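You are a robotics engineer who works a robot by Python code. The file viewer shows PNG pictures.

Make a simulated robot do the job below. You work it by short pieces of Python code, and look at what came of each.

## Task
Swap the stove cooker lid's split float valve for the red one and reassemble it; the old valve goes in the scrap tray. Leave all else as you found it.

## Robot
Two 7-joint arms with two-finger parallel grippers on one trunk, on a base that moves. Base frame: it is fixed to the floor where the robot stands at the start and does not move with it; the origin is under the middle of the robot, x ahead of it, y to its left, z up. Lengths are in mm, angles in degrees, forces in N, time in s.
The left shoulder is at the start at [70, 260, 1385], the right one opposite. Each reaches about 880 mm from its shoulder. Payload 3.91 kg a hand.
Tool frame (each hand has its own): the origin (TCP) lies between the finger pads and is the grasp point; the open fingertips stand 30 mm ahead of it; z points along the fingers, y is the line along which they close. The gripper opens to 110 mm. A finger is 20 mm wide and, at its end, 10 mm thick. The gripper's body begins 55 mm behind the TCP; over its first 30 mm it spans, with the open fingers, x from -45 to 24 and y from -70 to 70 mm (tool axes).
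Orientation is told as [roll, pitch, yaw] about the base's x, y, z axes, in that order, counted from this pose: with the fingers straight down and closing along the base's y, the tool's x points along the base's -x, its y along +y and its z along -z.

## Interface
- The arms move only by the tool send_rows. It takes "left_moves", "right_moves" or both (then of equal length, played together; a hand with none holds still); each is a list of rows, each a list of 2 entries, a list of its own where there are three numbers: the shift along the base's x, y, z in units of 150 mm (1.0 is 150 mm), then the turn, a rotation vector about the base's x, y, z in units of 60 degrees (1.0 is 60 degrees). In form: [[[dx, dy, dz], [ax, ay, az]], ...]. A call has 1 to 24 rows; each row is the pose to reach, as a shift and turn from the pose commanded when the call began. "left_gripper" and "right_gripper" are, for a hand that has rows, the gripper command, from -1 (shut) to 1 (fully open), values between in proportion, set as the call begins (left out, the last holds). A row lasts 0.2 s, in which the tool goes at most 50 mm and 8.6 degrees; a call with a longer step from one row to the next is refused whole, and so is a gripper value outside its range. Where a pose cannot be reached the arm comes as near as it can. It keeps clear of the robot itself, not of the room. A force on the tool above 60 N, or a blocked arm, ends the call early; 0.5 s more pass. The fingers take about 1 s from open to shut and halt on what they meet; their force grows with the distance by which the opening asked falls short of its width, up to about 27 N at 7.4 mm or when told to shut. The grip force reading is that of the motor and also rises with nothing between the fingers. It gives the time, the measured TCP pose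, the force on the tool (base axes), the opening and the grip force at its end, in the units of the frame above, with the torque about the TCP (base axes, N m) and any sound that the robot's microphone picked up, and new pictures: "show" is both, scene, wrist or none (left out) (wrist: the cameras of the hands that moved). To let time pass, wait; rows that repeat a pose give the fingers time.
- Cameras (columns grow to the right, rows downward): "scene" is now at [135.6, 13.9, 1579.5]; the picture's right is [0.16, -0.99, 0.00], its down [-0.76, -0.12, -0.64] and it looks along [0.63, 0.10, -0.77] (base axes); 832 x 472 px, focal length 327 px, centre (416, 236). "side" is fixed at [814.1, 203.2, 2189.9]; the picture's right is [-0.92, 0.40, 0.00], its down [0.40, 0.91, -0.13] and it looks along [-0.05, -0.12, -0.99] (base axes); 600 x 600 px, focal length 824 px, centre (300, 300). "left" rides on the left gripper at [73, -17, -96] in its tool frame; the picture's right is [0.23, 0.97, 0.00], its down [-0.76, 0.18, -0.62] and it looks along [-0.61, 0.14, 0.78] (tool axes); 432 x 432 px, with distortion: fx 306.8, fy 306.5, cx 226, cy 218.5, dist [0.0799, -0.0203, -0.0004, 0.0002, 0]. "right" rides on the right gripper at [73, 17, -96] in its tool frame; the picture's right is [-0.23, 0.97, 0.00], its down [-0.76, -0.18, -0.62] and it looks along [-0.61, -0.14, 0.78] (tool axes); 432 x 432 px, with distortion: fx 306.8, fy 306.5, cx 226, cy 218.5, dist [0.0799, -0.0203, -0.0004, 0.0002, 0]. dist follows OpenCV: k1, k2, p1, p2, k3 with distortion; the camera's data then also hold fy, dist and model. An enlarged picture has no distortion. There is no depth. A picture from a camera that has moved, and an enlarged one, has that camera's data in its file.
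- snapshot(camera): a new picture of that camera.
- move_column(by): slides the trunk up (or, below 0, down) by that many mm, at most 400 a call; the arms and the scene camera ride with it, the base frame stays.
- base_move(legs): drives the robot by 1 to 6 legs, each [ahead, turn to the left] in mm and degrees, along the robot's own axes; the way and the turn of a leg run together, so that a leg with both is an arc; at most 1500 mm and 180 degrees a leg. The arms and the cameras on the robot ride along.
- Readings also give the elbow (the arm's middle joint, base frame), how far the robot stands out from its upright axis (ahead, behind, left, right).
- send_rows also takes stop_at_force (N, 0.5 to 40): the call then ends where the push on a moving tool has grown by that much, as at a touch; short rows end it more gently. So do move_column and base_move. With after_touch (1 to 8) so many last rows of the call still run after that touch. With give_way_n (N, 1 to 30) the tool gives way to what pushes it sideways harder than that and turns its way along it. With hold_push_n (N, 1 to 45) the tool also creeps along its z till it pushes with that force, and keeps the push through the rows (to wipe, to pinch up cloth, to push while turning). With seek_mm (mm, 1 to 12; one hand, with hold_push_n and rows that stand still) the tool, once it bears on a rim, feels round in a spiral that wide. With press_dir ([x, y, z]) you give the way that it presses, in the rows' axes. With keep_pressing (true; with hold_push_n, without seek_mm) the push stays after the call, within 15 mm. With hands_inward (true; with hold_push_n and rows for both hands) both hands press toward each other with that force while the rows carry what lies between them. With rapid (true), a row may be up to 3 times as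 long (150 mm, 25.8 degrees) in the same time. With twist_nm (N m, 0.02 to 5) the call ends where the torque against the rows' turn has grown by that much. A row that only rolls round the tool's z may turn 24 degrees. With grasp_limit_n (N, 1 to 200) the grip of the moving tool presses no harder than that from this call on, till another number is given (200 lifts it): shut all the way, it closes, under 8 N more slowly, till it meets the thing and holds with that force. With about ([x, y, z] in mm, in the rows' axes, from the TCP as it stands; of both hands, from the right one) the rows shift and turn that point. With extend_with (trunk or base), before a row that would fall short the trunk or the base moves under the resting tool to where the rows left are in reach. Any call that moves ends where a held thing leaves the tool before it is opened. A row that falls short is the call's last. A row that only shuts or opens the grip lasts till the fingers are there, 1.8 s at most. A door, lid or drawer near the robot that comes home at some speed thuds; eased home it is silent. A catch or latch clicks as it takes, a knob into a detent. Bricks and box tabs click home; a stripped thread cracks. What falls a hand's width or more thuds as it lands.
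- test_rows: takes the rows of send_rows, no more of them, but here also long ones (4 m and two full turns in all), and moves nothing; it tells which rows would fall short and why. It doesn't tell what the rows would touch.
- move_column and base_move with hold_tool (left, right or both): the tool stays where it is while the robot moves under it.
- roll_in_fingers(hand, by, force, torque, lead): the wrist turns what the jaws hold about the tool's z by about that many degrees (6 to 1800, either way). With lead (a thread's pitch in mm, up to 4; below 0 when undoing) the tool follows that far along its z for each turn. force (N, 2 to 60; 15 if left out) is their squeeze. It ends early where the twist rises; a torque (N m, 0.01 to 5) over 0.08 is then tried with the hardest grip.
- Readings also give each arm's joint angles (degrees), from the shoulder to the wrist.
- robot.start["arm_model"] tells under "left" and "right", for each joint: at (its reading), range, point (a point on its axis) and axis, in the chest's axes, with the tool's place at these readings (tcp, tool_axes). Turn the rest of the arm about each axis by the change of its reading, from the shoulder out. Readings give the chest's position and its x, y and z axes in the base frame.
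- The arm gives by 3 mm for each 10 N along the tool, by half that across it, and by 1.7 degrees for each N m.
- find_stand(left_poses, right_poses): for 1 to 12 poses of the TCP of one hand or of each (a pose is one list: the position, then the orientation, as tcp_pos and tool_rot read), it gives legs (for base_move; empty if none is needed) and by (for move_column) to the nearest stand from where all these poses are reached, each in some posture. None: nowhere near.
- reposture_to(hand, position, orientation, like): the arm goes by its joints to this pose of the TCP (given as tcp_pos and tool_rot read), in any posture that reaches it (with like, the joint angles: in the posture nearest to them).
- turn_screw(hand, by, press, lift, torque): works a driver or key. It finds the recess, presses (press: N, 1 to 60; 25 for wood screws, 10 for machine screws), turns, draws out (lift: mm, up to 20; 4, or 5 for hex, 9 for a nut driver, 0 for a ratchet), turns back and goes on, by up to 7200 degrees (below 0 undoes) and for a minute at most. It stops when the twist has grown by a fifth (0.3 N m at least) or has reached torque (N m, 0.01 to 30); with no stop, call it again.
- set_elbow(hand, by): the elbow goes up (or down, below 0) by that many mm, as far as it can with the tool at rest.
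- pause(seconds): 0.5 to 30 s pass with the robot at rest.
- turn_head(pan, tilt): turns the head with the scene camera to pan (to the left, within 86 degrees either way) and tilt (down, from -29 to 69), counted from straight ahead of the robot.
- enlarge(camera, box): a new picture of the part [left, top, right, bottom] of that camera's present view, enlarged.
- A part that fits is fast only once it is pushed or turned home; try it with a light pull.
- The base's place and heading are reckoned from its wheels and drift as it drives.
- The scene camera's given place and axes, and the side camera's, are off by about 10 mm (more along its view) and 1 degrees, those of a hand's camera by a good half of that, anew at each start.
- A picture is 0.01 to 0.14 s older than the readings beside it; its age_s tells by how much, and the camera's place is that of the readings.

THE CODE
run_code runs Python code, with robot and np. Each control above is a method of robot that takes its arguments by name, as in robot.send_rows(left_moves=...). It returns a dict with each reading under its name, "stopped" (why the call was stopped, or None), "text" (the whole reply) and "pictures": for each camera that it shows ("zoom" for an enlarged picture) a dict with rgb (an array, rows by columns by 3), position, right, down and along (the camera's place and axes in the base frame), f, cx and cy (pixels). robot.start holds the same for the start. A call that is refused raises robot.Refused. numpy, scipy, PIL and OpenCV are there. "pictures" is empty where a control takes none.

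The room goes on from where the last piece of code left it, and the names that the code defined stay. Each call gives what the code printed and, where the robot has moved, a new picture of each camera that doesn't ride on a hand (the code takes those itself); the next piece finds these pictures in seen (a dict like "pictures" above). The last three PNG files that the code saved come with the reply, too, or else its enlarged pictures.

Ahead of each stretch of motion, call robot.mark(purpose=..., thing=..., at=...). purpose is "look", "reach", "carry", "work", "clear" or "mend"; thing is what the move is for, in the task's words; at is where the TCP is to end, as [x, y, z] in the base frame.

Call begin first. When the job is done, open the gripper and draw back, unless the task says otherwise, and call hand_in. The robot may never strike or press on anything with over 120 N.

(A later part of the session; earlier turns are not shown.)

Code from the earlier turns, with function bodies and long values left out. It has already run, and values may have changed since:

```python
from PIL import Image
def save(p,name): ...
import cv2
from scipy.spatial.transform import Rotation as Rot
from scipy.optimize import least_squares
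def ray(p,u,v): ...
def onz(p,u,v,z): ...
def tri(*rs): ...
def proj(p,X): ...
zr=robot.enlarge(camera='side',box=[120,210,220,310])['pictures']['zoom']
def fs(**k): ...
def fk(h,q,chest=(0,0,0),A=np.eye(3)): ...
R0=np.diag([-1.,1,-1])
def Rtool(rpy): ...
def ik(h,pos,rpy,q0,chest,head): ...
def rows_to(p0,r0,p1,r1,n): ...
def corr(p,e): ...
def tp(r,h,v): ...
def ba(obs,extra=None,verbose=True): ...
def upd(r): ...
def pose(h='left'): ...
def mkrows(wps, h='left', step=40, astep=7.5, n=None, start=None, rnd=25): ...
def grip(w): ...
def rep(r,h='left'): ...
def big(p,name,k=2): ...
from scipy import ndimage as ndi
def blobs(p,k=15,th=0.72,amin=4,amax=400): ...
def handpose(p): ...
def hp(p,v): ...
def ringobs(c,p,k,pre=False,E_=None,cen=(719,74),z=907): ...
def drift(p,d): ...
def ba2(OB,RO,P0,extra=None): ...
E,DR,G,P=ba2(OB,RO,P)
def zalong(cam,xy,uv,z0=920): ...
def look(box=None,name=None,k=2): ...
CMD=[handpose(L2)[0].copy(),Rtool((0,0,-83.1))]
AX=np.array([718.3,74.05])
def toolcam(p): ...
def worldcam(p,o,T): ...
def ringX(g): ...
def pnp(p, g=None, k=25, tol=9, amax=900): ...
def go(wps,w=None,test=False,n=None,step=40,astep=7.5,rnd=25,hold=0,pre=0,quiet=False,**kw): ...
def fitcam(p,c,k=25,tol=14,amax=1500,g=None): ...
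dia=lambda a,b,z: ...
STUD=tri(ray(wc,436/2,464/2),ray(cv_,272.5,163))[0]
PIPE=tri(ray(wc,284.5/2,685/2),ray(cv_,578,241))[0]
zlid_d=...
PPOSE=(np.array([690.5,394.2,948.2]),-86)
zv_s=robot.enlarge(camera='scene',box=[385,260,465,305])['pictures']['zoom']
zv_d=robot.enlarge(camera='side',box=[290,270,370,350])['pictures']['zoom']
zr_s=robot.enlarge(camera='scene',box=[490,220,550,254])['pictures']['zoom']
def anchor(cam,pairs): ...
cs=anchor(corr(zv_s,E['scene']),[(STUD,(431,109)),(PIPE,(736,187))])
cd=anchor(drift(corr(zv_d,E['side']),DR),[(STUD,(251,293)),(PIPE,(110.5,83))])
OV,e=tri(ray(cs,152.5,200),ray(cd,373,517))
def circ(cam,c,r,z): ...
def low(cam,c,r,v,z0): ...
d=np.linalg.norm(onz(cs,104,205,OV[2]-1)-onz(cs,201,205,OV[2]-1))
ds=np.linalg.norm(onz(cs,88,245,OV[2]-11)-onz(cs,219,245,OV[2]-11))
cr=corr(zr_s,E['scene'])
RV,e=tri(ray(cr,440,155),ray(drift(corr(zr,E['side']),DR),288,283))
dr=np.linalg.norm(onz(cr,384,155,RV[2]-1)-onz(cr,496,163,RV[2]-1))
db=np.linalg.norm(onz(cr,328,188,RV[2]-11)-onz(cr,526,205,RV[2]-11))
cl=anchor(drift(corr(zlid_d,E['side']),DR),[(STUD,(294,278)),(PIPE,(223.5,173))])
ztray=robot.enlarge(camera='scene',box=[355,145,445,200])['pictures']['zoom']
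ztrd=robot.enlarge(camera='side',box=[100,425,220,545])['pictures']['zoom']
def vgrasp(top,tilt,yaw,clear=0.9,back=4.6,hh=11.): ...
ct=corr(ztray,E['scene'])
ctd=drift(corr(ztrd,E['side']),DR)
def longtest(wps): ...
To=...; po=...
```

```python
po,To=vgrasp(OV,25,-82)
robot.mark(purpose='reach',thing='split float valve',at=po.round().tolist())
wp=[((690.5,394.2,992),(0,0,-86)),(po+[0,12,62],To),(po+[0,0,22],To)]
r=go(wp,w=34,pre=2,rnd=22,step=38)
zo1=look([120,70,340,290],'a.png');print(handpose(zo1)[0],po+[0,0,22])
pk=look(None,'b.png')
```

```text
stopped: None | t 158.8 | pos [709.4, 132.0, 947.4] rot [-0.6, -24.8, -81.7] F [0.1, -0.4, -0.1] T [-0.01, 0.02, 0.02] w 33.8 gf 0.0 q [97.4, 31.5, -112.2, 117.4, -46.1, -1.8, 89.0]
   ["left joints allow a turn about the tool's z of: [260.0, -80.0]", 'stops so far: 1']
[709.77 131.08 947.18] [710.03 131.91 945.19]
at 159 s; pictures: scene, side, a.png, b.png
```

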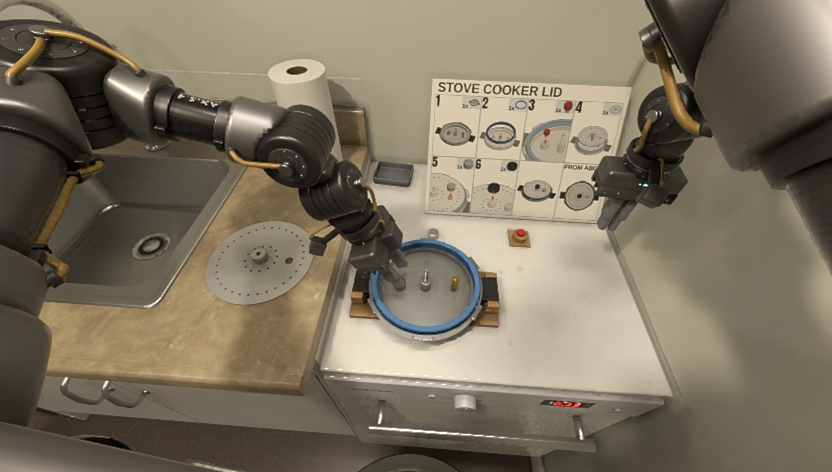

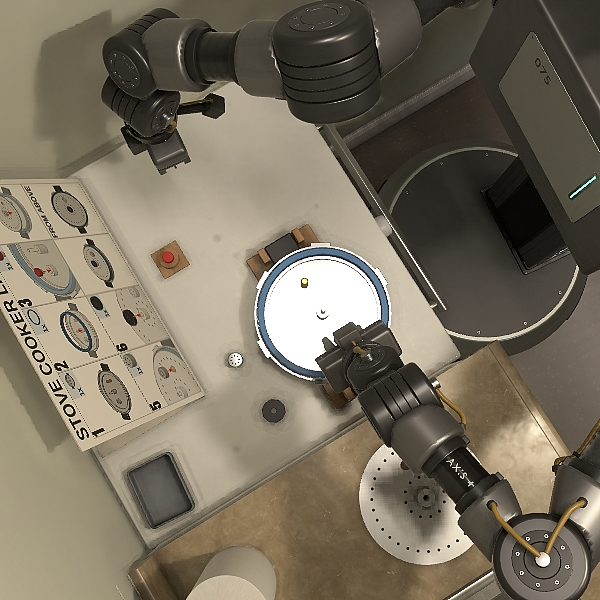

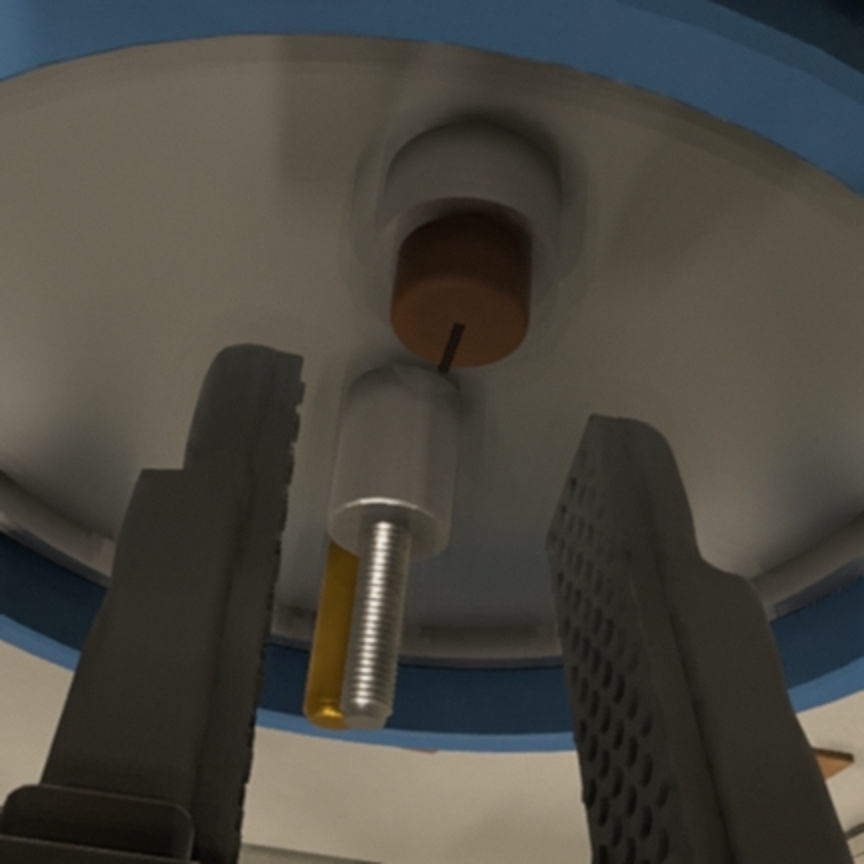

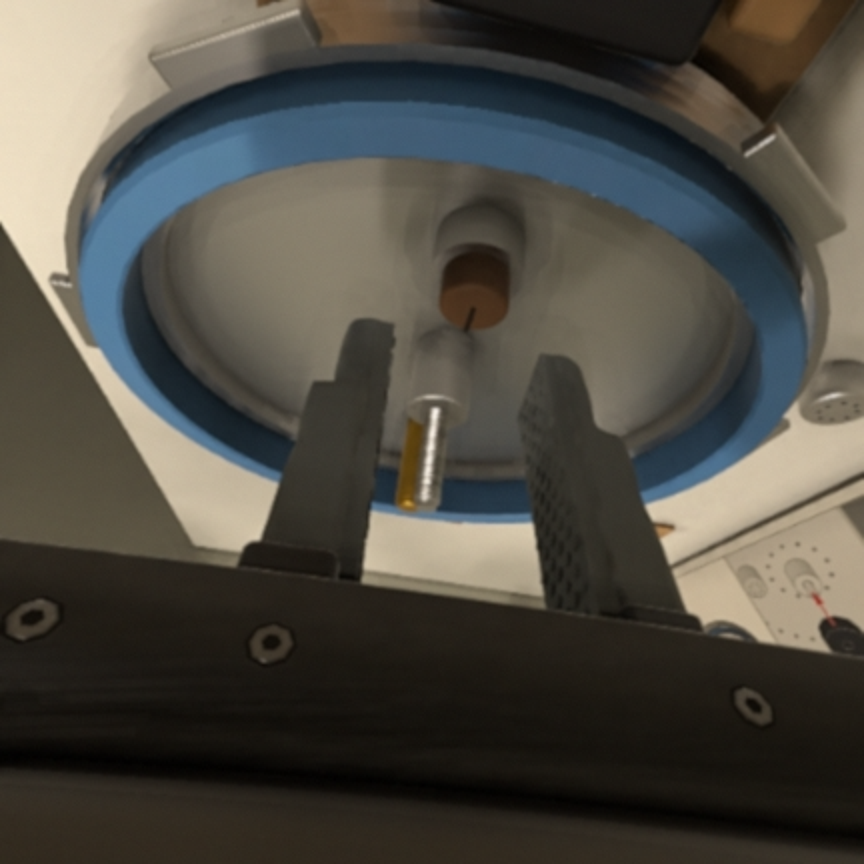

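```python
POST=np.r_[AX,904.6]
def handfit(p,pairs,sp=.9):
    o1,T1=handpose(p);o2,T2=pose();o=(o1+o2)/2;T=Rot.from_matrix([T1,T2]).mean().as_matrix()
    f=lambda x:np.r_[np.concatenate([(proj(worldcam(p,o+x[:3],Rot.from_rotvec(np.radians(x[3:])).as_matrix()@T),X)*2-uv)/s for X,uv,s in pairs]),x[:3]/sp,x[3:]/.15]
    s=least_squares(f,np.zeros(6));x=s.x;T2=Rot.from_rotvec(np.radians(x[3:])).as_matrix()@T
    print('handfit',o+x[:3],'d',x,'res',s.fun[:-6],'rpy',Rot.from_matrix(T2@R0.T).as_euler('xyz',degrees=True));return o+x[:3],T2
o,T=handfit(zo1,[(OV,(460,324),2),(STUD,(365,718),2),(POST,(390,528),2),(PIPE,(326,719),3)])
def overlay(p,cam,circles,name,k=2):
    im=cv2.resize(p['rgb'],None,fx=k,fy=k,interpolation=cv2.INTER_CUBIC)
    im=np.clip(255*(im/255.)**.7,0,255).astype(np.uint8)
    for c,r,z in circles:
        for u in circ(cam,c,r,z)[::(1 if r>30 else 4)]*k: cv2.circle(im,(int(u[0]),int(u[1])),1,(0,255,0),-1)
    Image.fromarray(im).save(name)
overlay(zo1,worldcam(zo1,o,T),[(OV,9,901),(OV,9,891.5),(OV,12,891),(OV,12,879),(AX,10,904.6),(AX,91.6,905),(AX,101.7,905)],'a.png')
```

```text
handfit [709.31 131.8  946.94] d [-0.28  0.26 -0.35 -0.01 -0.01  0.06] res [ 0.23 -0.21 -0.65 -0.22 -0.74 -0.04  2.02  0.64] rpy [ -0.53 -24.8  -81.66]
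at 159 s; pictures: a.png
```

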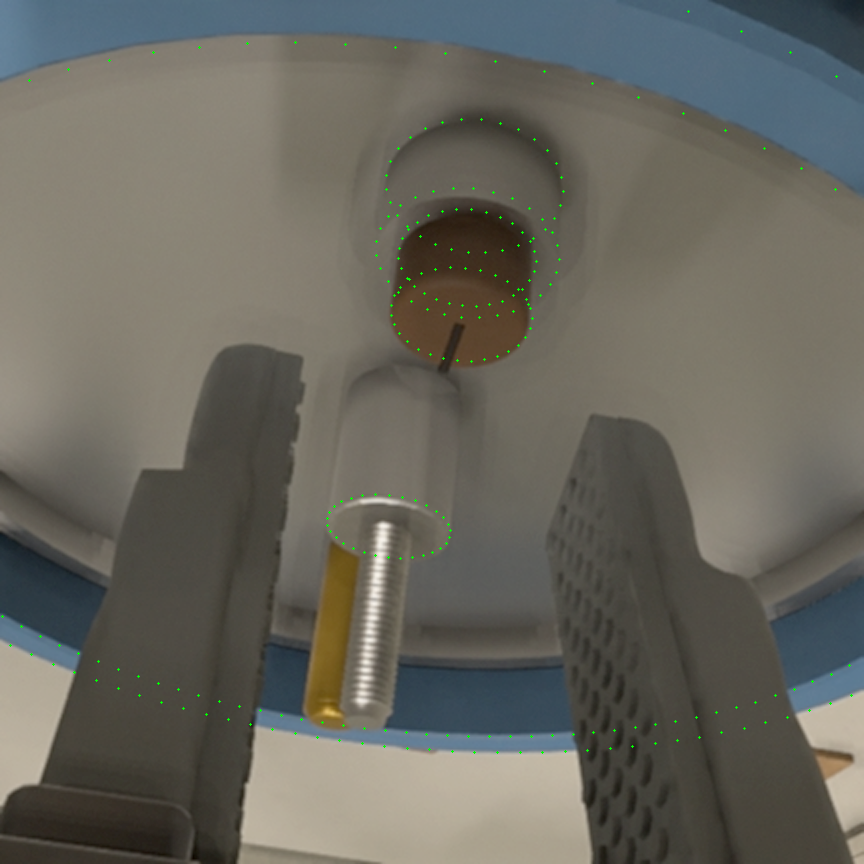

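```python
po,To=vgrasp(OV,25,-82,clear=0.8,hh=10)
CMD[0],CMD[1]=o.copy(),T.copy()
r=go([(po,To)],w=28,n=4,stop_at_force=4)
zo2=look([120,70,340,290],'a.png');print(handpose(zo2)[0],po)
print(proj(worldcam(zo2,po,To),[OV,STUD,POST,PIPE])*2)
zs5=robot.enlarge(camera='scene',box=[365,255,445,305])['pictures']['zoom'];save(zs5,'b.png')
```

```text
stopped: None | t 160.2 | pos [711.7, 131.8, 923.0] rot [0.0, -25.2, -82.0] F [-0.3, 0.8, -0.4] T [0.01, 0.01, -0.01] w 27.7 gf 0.0 q [94.2, 31.5, -112.8, 115.8, -44.5, -4.2, 86.0]
   ["left joints allow a turn about the tool's z of: [260.0, -90.0]", 'stops so far: 1']
[711.2  132.2  924.78] [710.03 131.91 924.09]
[[437.45 472.96]
 [341.09 867.24]
 [367.5  654.2 ]
 [313.54 832.29]]
at 160 s; pictures: scene, side, a.png, b.png
```

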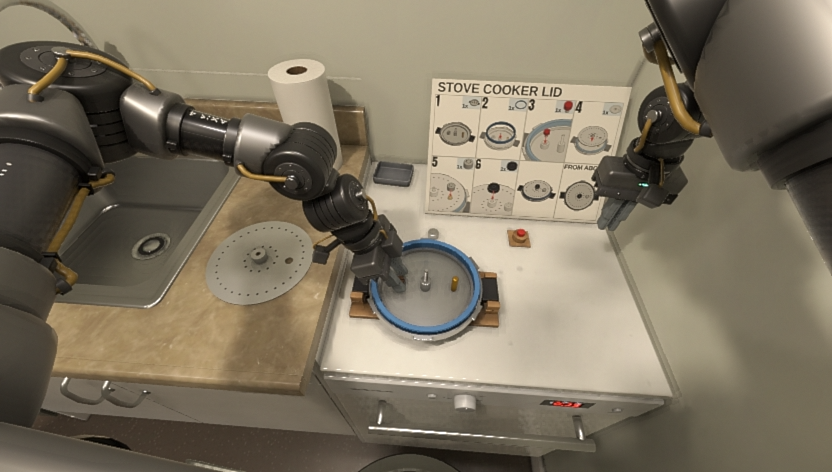

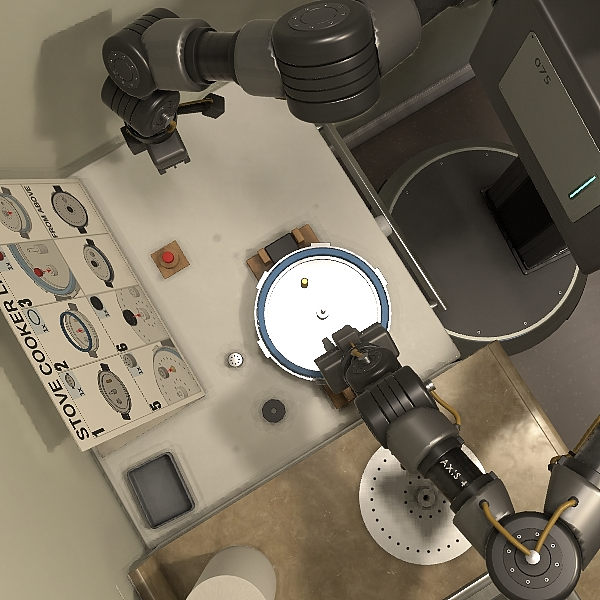

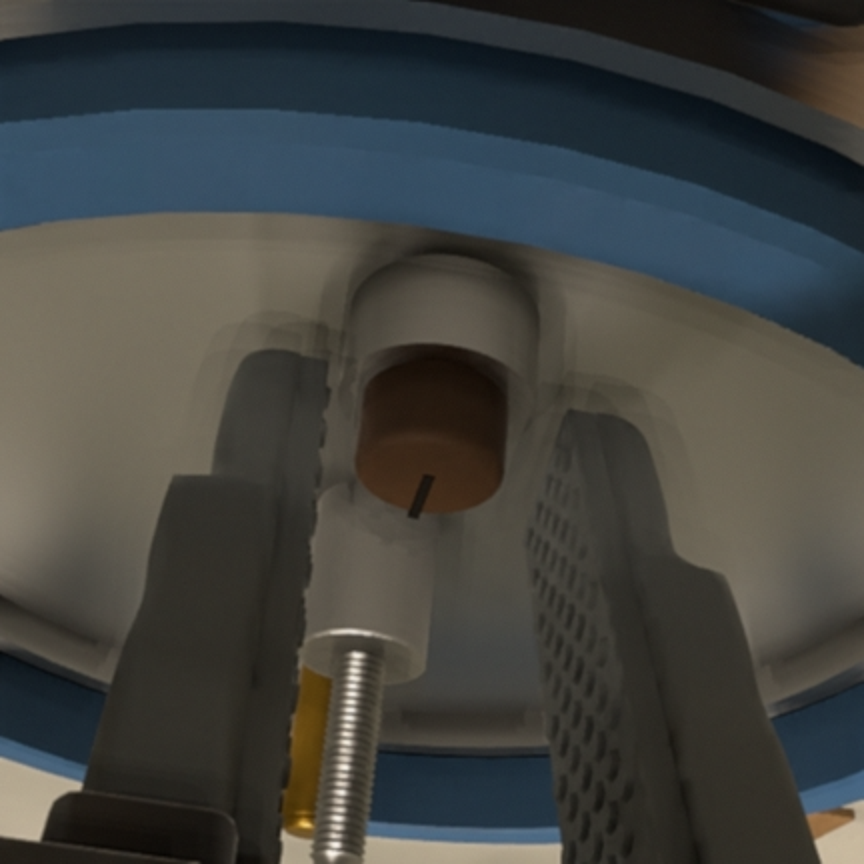

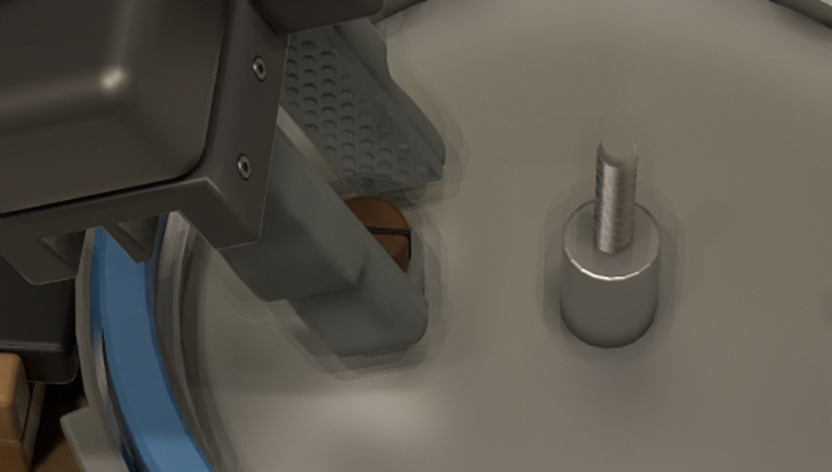

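```python
r=go([(CMD[0]+[-0.8,-0.1,0],To)],w=0,n=1,hold=3)
zo3=look([120,70,340,290],'a.png');read_old=pose();print(handpose(zo3)[0])
robot.mark(purpose='work',thing='split float valve',at=[710,132,946])
r=go([(CMD[0]+[0,0,22],To)],n=5,stop_at_force=20)
zo4=look([120,70,340,290],'b.png');print(handpose(zo4)[0])
zs5=robot.enlarge(camera='scene',box=[365,255,445,305])['pictures']['zoom'];save(zs5,'c.png')
```

```text
stopped: None | t 161.4 | pos [710.1, 132.8, 923.1] rot [0.0, -25.2, -82.0] F [0.7, -0.2, 1.5] T [-0.01, 0.0, 0.0] w 22.7 gf 26.8 q [94.2, 31.5, -112.8, 116.0, -44.5, -4.3, 86.1]
   ["left joints allow a turn about the tool's z of: [260.0, -90.0]", 'stops so far: 1']
[710.99 131.1  924.18]
stopped: None | t 162.9 | pos [708.6, 131.8, 945.1] rot [-0.1, -25.2, -82.0] F [0.1, -0.1, -0.5] T [0.01, 0.02, -0.01] w 16.2 gf 27.2 q [96.8, 31.7, -112.7, 117.4, -45.1, -2.9, 88.1]
   ["left joints allow a turn about the tool's z of: [260.0, -80.0]", 'stops so far: 1']
[709.33 131.77 944.42]
at 163 s; pictures: scene, side, a.png, b.png, c.png
```

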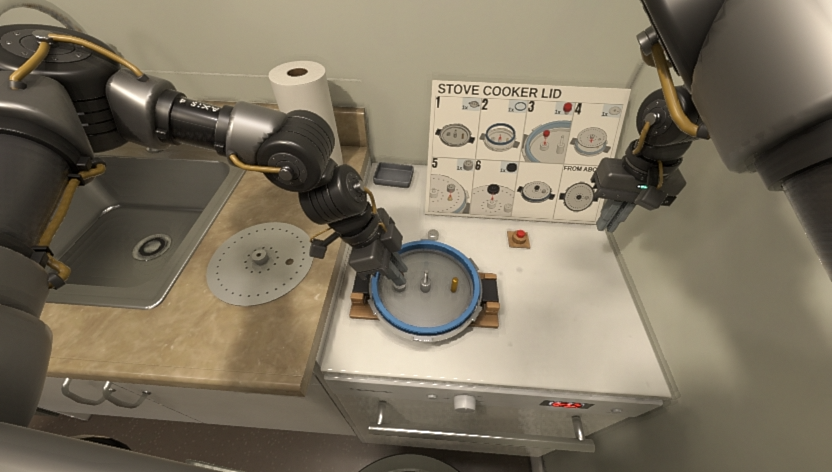

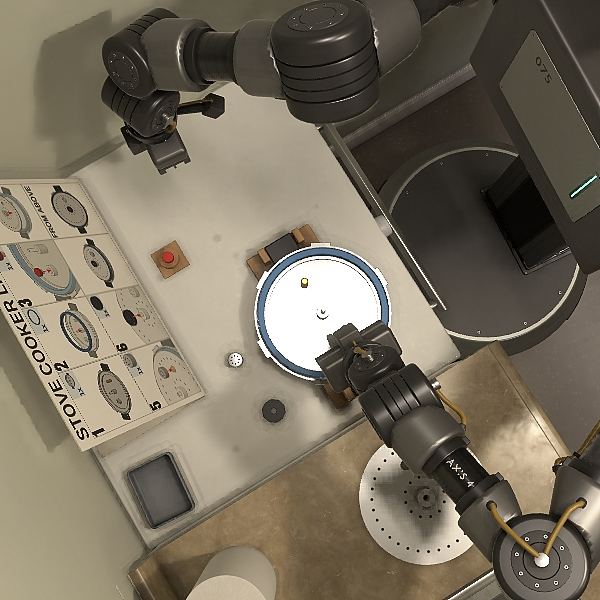

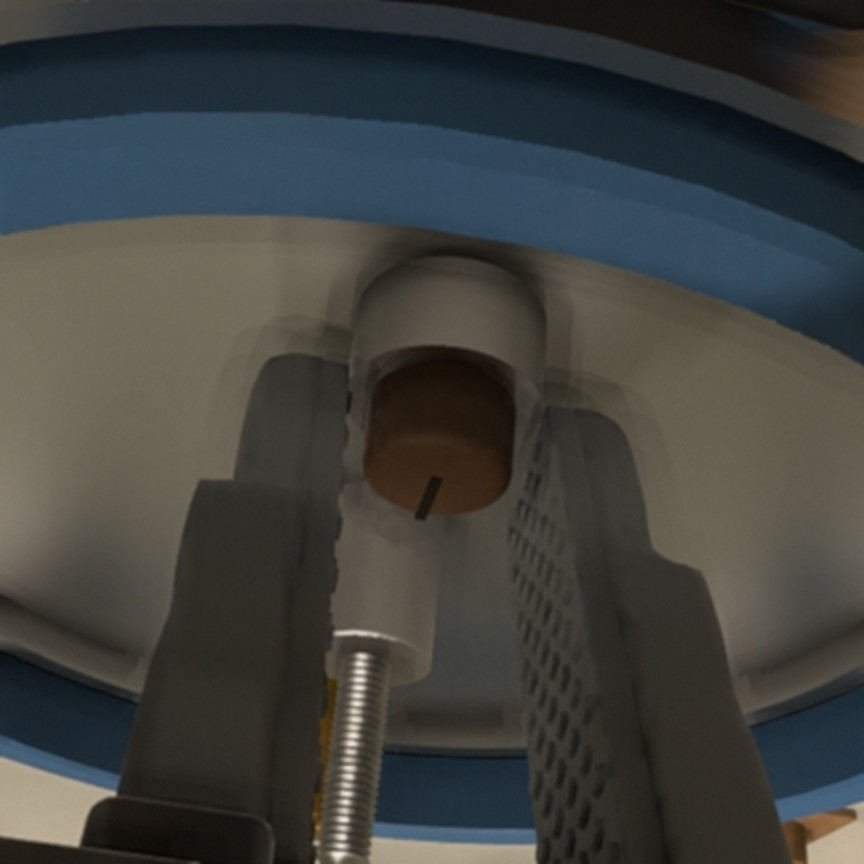

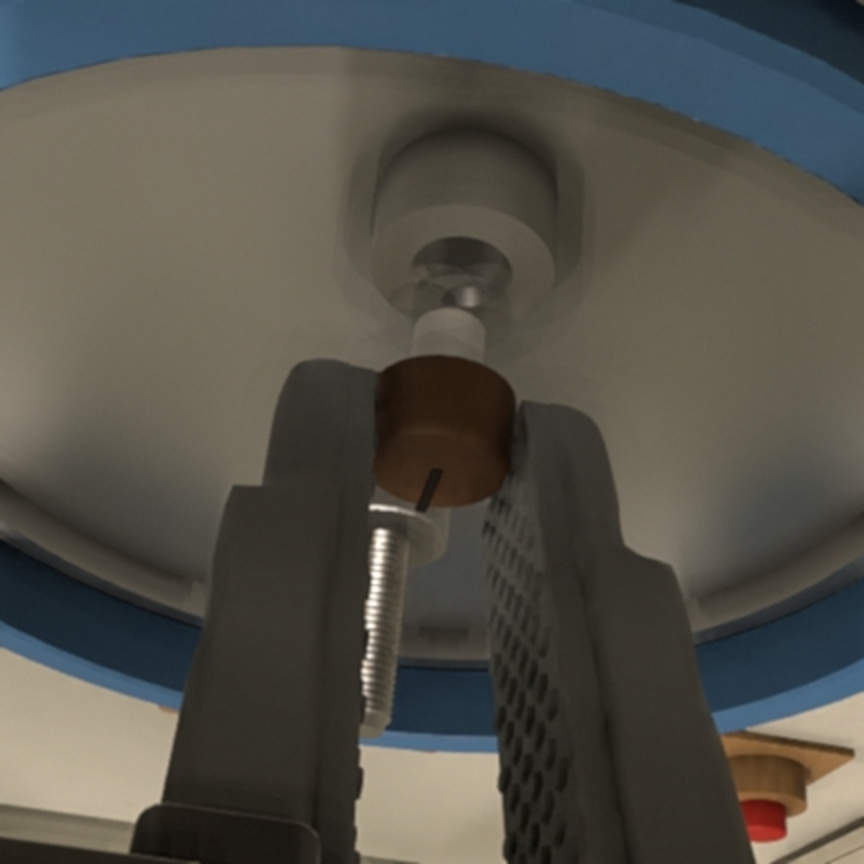

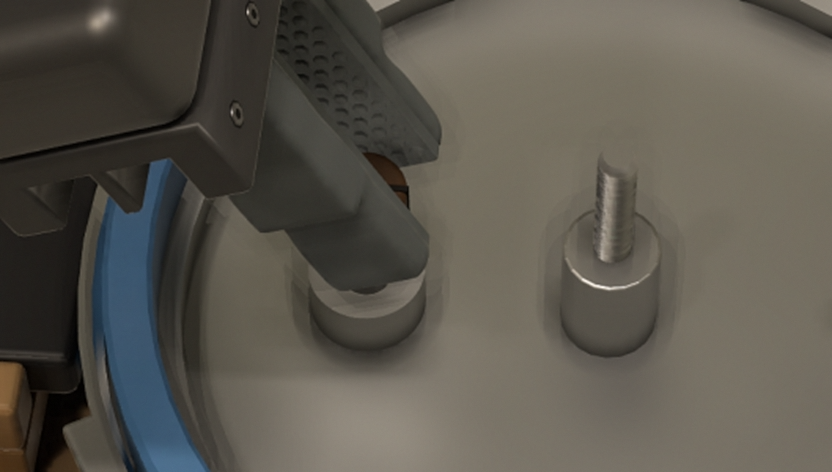

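```python
o4,T4=handfit(zo4,[(STUD,(367,727),4),(POST,(386,536),3),(np.r_[OV[:2],892.3],(462,265),3)])
overlay(zo4,worldcam(zo4,o4,T4),[(OV,12,892.3),(OV,6.5,892.3),(OV,12,879),(AX,10,904.6),(AX,91.6,905),(AX,101.7,905)],'a.png')
Tt=Rtool((0,-28,0));pt=np.array([1049,228,900.])
wp=[((712,133,985),To),((985,220,965),Tt),(pt+[0,0,45],Tt),(pt,Tt)]
go(wp,test=True,step=36)
robot.mark(purpose='carry',thing='split float valve',at=pt.tolist())
r=go(wp,step=36)
zt1=look(None,'b.png')
ztray=robot.enlarge(camera='scene',box=[340,120,460,210])['pictures']['zoom'];save(ztray,'c.png')
```

```text
handfit [709.56 131.05 944.99] d [ 0.59 -0.74  0.23  0.03 -0.04 -0.03] res [-0.95 -0.4   0.31 -1.08  0.51  1.44] rpy [ -0.03 -25.19 -82.04]
16 every row is in reach
stopped: None | t 166.6 | pos [1049.0, 227.5, 896.6] rot [0.0, -28.2, 0.0] F [0.1, 0.4, -1.0] T [0.02, 0.0, 0.01] w 16.6 gf 27.4 q [82.4, -4.3, -132.2, 14.3, -41.6, 21.5, 129.9]
   ["left joints allow a turn about the tool's z of: [320.0, -40.0]", 'stops so far: 1']
at 167 s; pictures: scene, side, a.png, b.png, c.png
```

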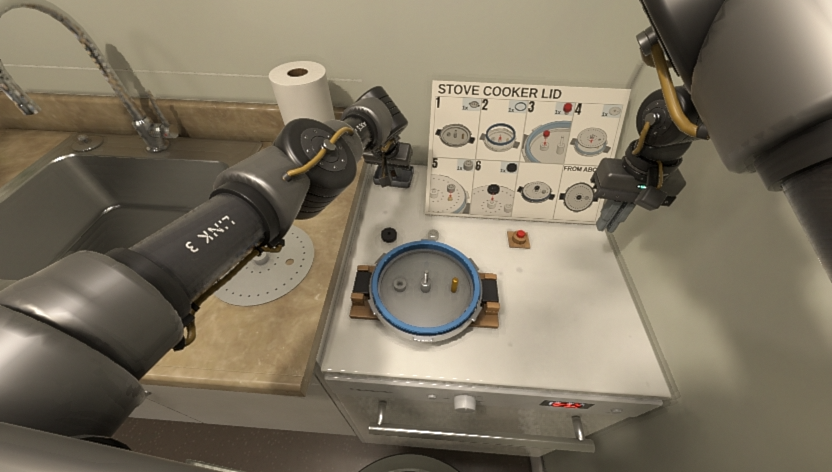

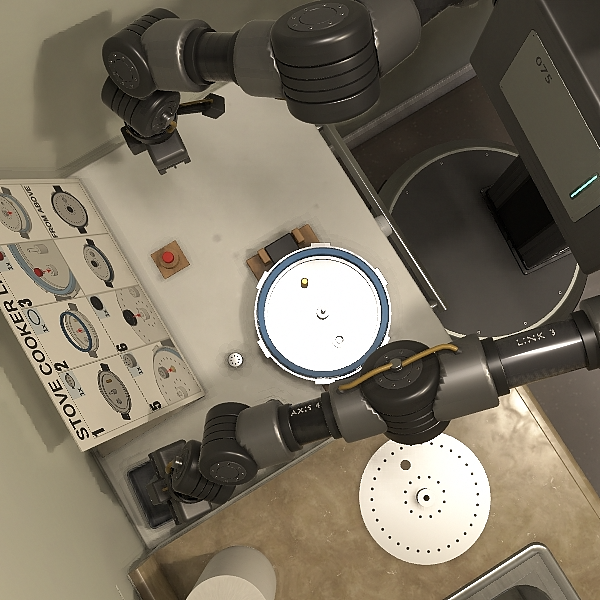

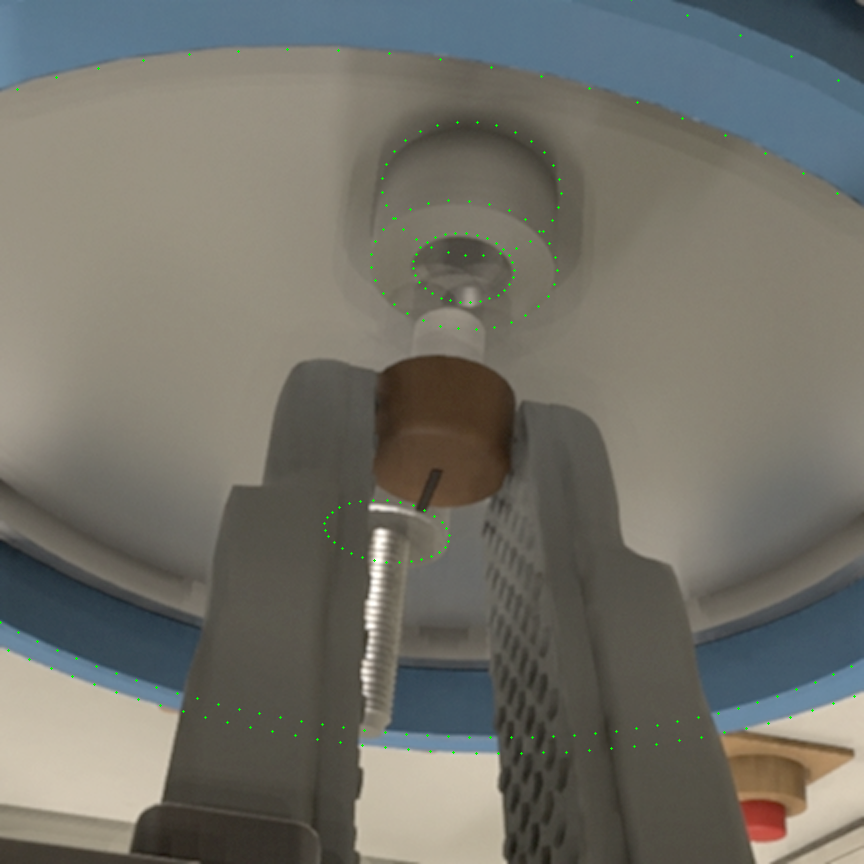

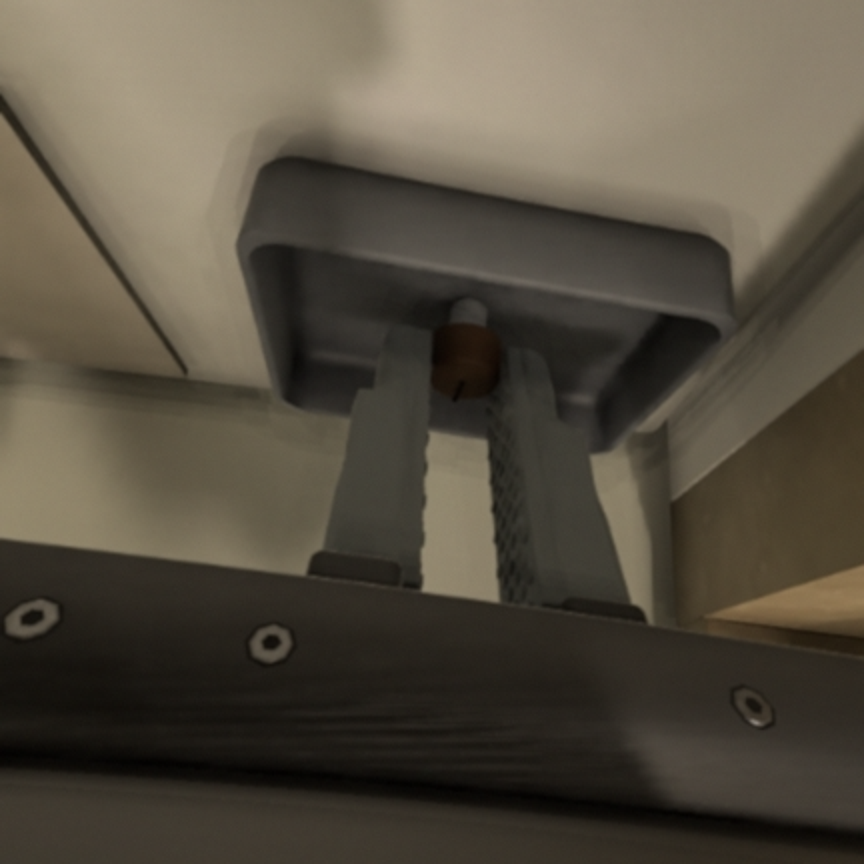

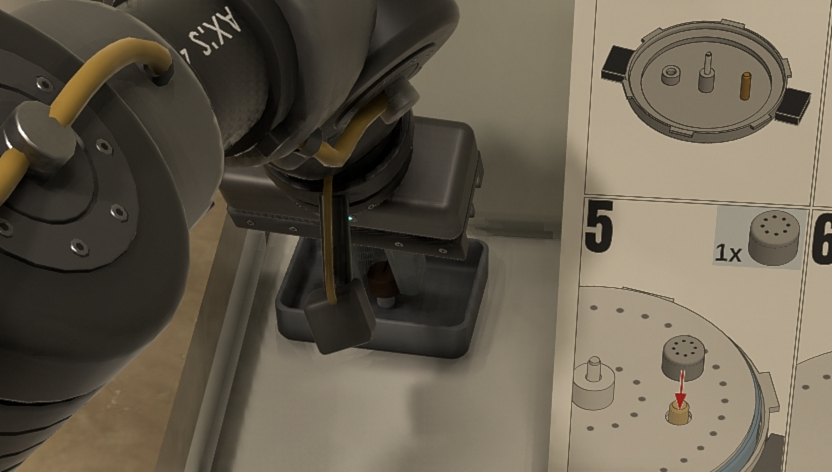

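```python
ze_s=robot.enlarge(camera='scene',box=[385,260,465,305])['pictures']['zoom']
ze_d=robot.enlarge(camera='side',box=[290,270,370,350])['pictures']['zoom']
Image.fromarray(np.hstack([ze_s['rgb'],ze_d['rgb'][128:600]])).save('c.png')
pr_,Tr=vgrasp(RV,25,-35,clear=2.0,hh=10)
wp=[(pt+[-6,0,48],Tt),((905,195,965),Rtool((0,-27,-10))),(pr_+[-14,14,62],Tr),(pr_+[0,0,22],Tr)]
go(wp,test=True,pre=3,step=38)
robot.mark(purpose='reach',thing='red float valve',at=pr_.round().tolist())
r=go(wp,w=32,pre=3,step=38)
zr1_=look([120,70,340,290],'a.png');print(handpose(zr1_)[0],pr_+[0,0,22])
ztray=robot.enlarge(camera='side',box=[100,425,220,545])['pictures']['zoom'];save(ztray,'b.png')
```

```text
18 every row is in reach
stopped: None | t 171.2 | pos [904.6, -105.0, 919.1] rot [0.1, -24.9, -34.9] F [-0.4, -0.2, -0.6] T [0.0, -0.01, 0.0] w 32.1 gf 0.1 q [84.4, -18.2, -98.4, 39.7, -58.4, -7.3, 109.9]
   ["left joints allow a turn about the tool's z of: [320.0, -120.0]", 'stops so far: 1']
[ 904.13 -106.9   919.85] [ 904.05 -105.19  921.35]
at 171 s; pictures: scene, side, c.png, a.png, b.png
```

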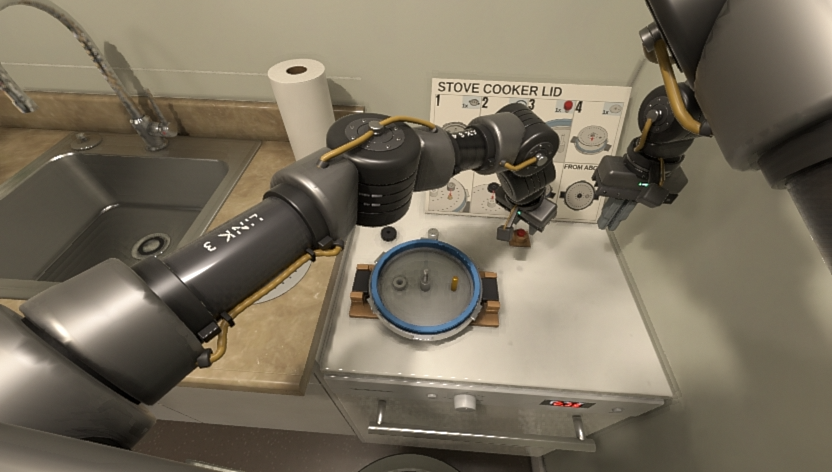

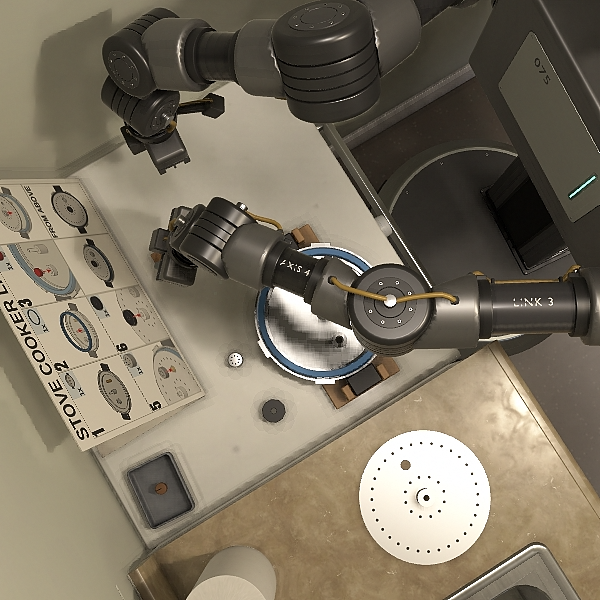

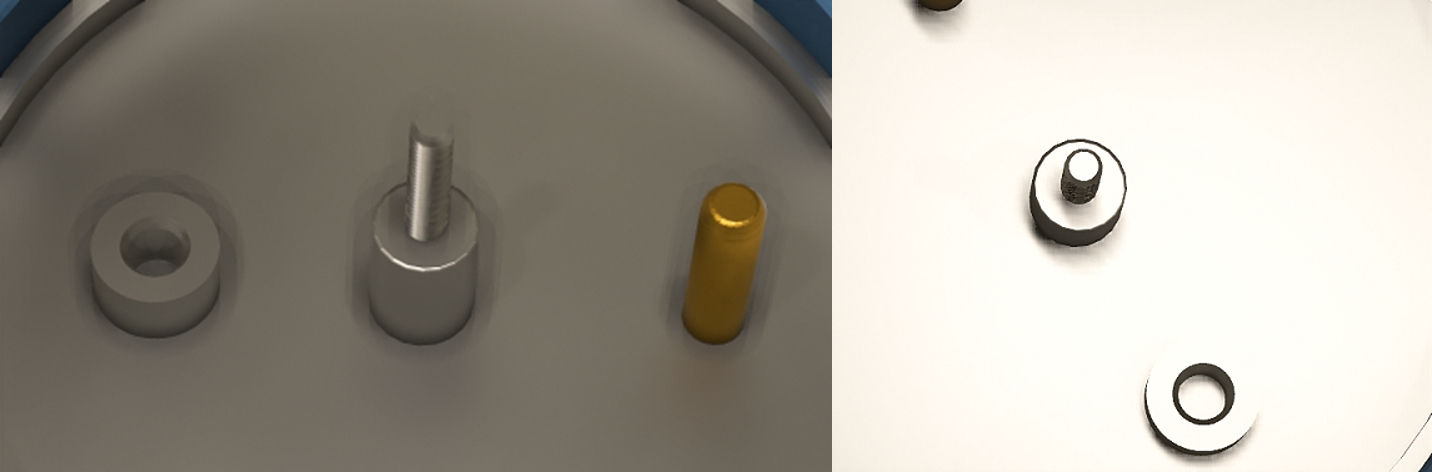

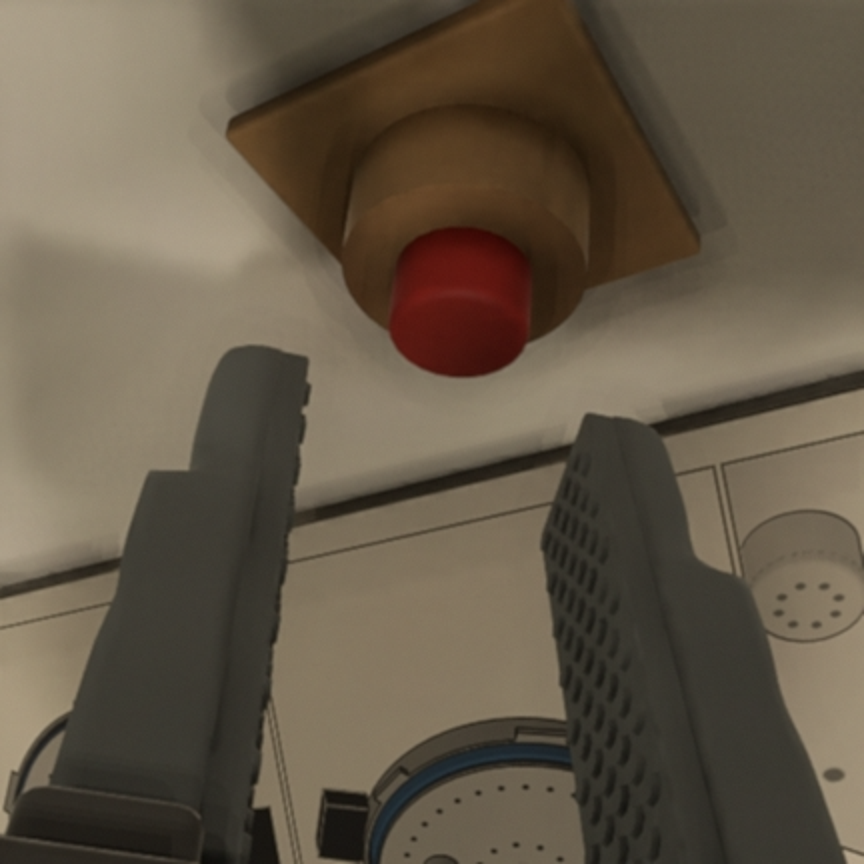

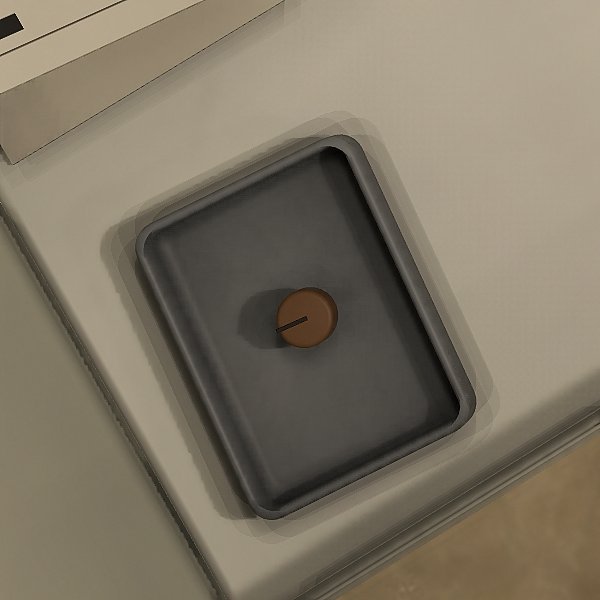

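```python
cs2=anchor(corr(ze_s,E['scene']),[(STUD,(431.5,123)),(PIPE,(735,203))])
cd2=anchor(drift(corr(ze_d,E['side']),DR),[(STUD,(251,293)),(PIPE,(110.5,83))])
SEAT,e=tri(ray(cs2,155.5,247),ray(cd2,1203.5-832,393.5+128));print('seat',SEAT,e)
print('hole',np.linalg.norm(onz(cd2,1172-832,521,SEAT[2])-onz(cd2,1235-832,521,SEAT[2])),np.linalg.norm(onz(cd2,1178-832,524,SEAT[2]-5)-onz(cd2,1226-832,524,SEAT[2]-5)))
b1,b2=P['b1'],P['b2'];u=(b2-b1);b3=b2+np.array([u[1],-u[0],0]);print(b3,(b1+b3)/2)
o,T=handfit(zr1_,[(RV,(459,333),2),(b1,(227,132),4),(b3,(700,243),4)],sp=1.5)
overlay(zr1_,worldcam(zr1_,o,T),[(RV,9,875),(RV,9,866.3),(RV,16,866.2),(RV,16,853)],'a.png')
```

```text
anchor [ 0.26  0.52  0.59 -0.02 -0.   -0.  ] [ 1.24  0.51 -1.22 -0.43]
anchor [ 0.1   0.05 -0.14 -0.    0.   -0.01] [ 0.74  0.32 -0.73 -0.31]
seat [711.04 123.44 891.06] [0.13816587093542337, 0.13816587093542185]
hole 13.268232366625723 10.14739422110759
[931.44 -83.43 852.75] [ 911.19 -110.25  852.94]
handfit [ 903.71 -106.29  919.51] d [-0.66 -0.34  0.03 -0.   -0.03 -0.01] res [ 0.16 -1.29 -1.06  0.68  0.63  2.07] rpy [  0.2  -24.89 -35.  ]
at 171 s; pictures: a.png
```

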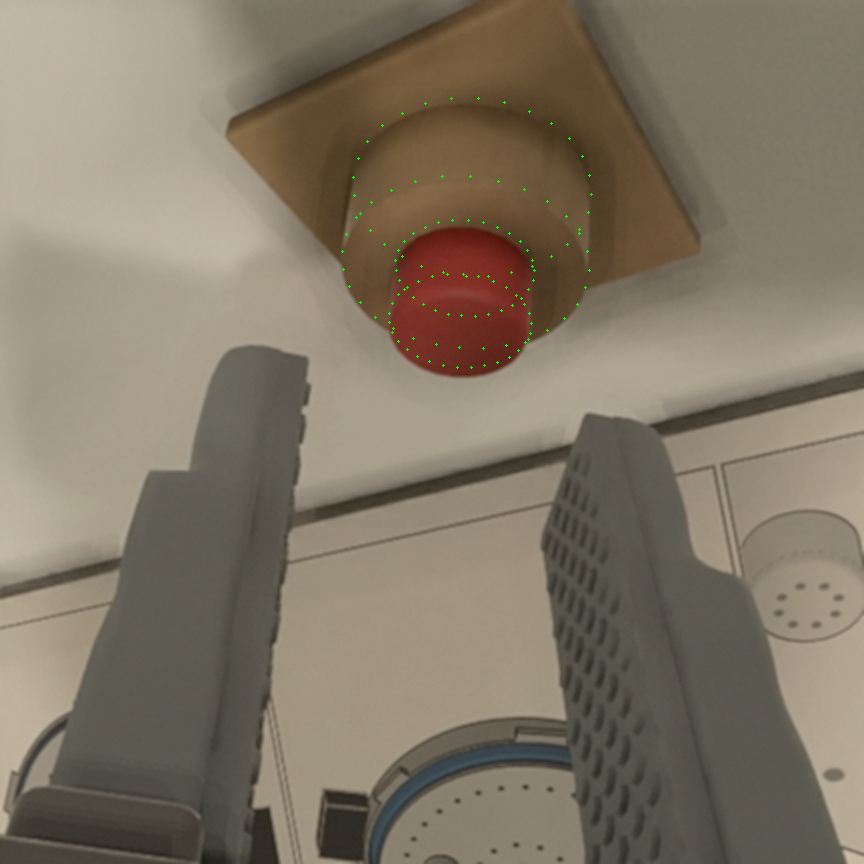

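```python
CMD[0],CMD[1]=o.copy(),T.copy()
r=go([(np.array([904.2,-105.6,900.2]),Tr)],w=27,n=4,stop_at_force=4)
zr2=look([120,70,340,290],'a.png');print(handpose(zr2)[0])
def outline(p,kind):
    a=p['rgb'].astype(float);R_,G_,B_=a[...,0],a[...,1],a[...,2]
    m=(R_>2.6*G_)&(R_>40) if kind=='red' else (R_>1.45*G_)&(R_>2.0*B_)&(R_>25)
    lab,n=ndi.label(ndi.binary_opening(m,iterations=2));i=np.argmax([(lab==j+1).sum()*(abs(ndi.center_of_mass(lab==j+1)[1]-220)<50) for j in range(n)])+1
    ys,xs=np.nonzero(lab==i);return np.array([xs.min(),xs.max()+1,ys.min(),ys.max()+1])*2,np.array([xs.mean()+.5,ys.mean()+.5])*2
for nm,p,k in (('zo1',zo1,'b'),('zo3',zo3,'b'),('zo4',zo4,'b'),('zr1',zr1_,'red'),('zr2',zr2,'red')):print(nm,*outline(p,k))
zs5=robot.enlarge(camera='scene',box=[485,212,555,256])['pictures']['zoom'];save(zs5,'b.png')
```

```text
stopped: None | t 172.8 | pos [904.8, -105.5, 900.9] rot [-0.2, -25.2, -34.8] F [-0.1, 0.1, -0.3] T [0.01, -0.01, -0.01] w 27.4 gf 0.0 q [82.4, -18.3, -99.1, 38.5, -56.3, -7.6, 108.6]
   ["left joints allow a turn about the tool's z of: [320.0, -120.0]", 'stops so far: 1']
[ 903.98 -104.45  900.56]
zo1 [392 528 230 366] [460.55 298.58]
zo3 [370 508 374 512] [448.98 444.78]
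zo4 [384 510 358 502] [454.09 410.53]
zr1 [390 530 228 376] [461.4  301.57]
zr2 [368 516 348 492] [442.24 422.93]
at 173 s; pictures: scene, side, a.png, b.png
```

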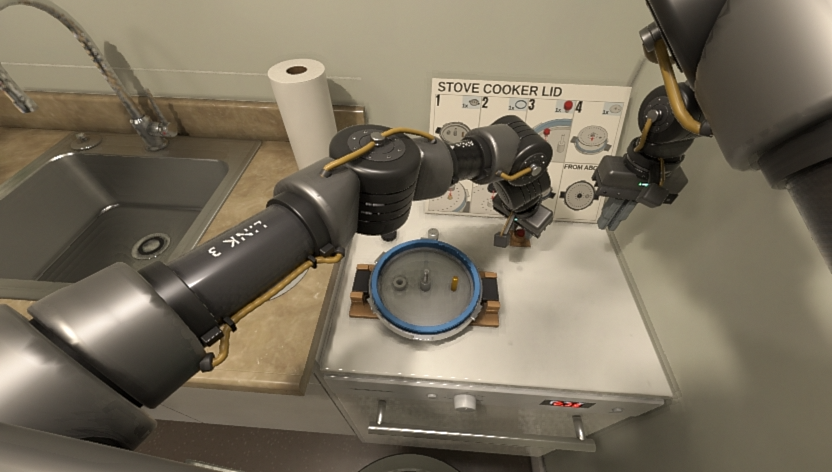

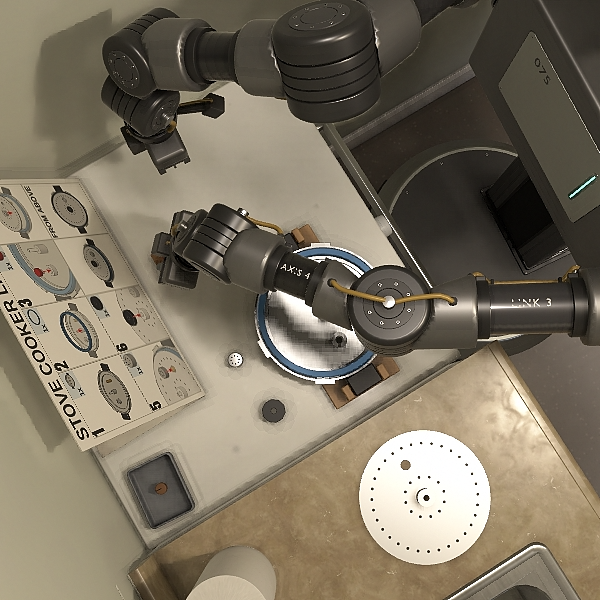

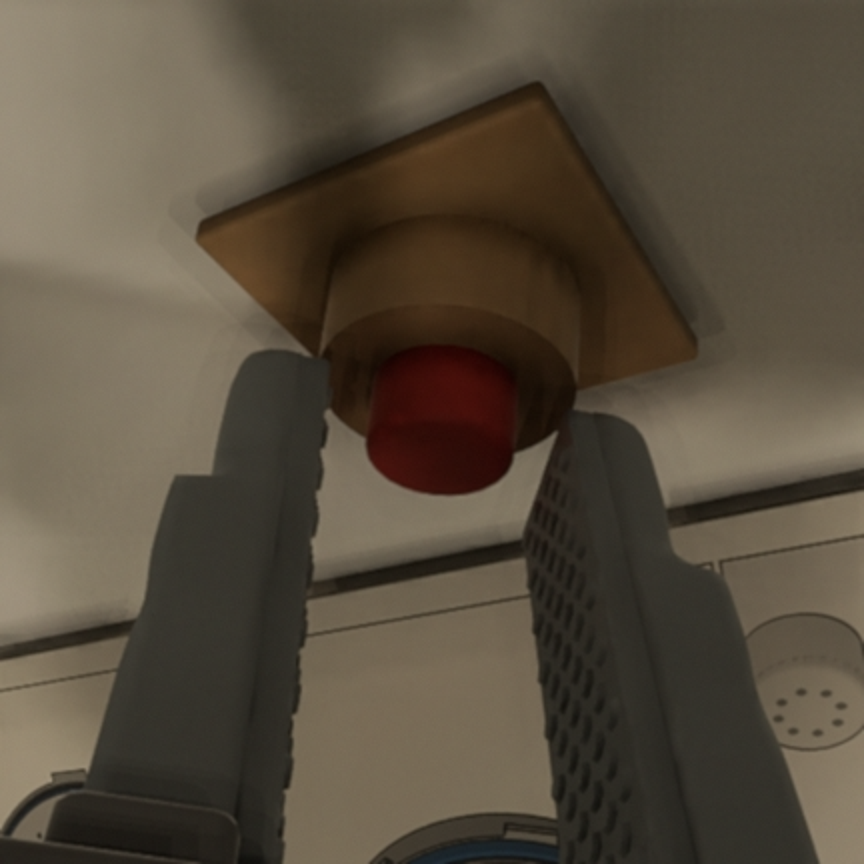

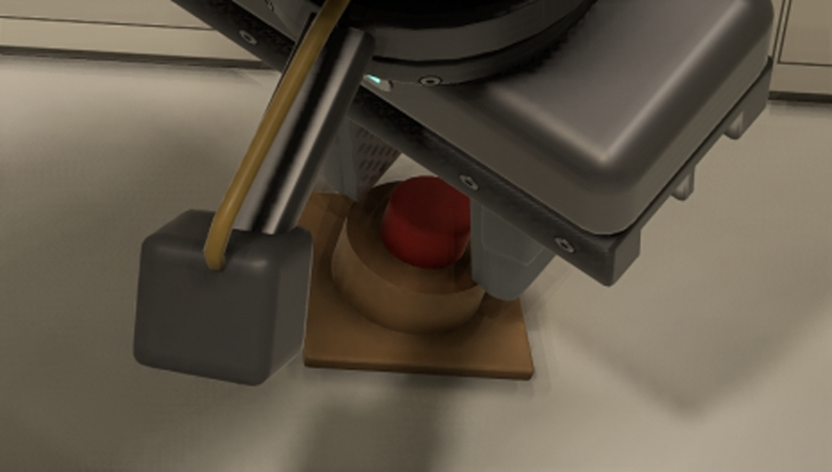

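```python
c5=anchor(corr(zs5,E['scene']),[(RV,(429,209)),(b1,(533,373)),(b2,(305,360))])
o1,T1=handpose(zr2);T1=Rot.from_matrix([T1,pose()[1]]).mean().as_matrix()
def f(x):
    return np.r_[(proj(worldcam(zr2,x,T1),RV)*2-(439.5,452))/2,(proj(c5,[x+T1@[9.7,13.9,30],x+T1@[9.7,-13.9,30]])-[(357,201),(473,283)]).ravel()/2]
s=least_squares(f,o1);print(s.x,s.fun,'valve top in tool',T1.T@(RV-s.x),'corner',s.x+T1@[9.7,0,30]-RV, 'planned',To.T@(OV-po))
```

```text
anchor [ 0.27 -0.14  0.13  0.02  0.01  0.02] [ 1.49  0.65 -1.05 -0.37 -0.38 -0.32]
[ 905.68 -106.19  899.67] [ 1.05  0.5   1.11  1.43 -2.4  -2.95] valve top in tool [ 3.9  -0.07 24.16] corner [-2.23  1.62 -7.75] planned [ 1.44  0.   23.61]
at 173 s; pictures: none, as the robot has not moved
```

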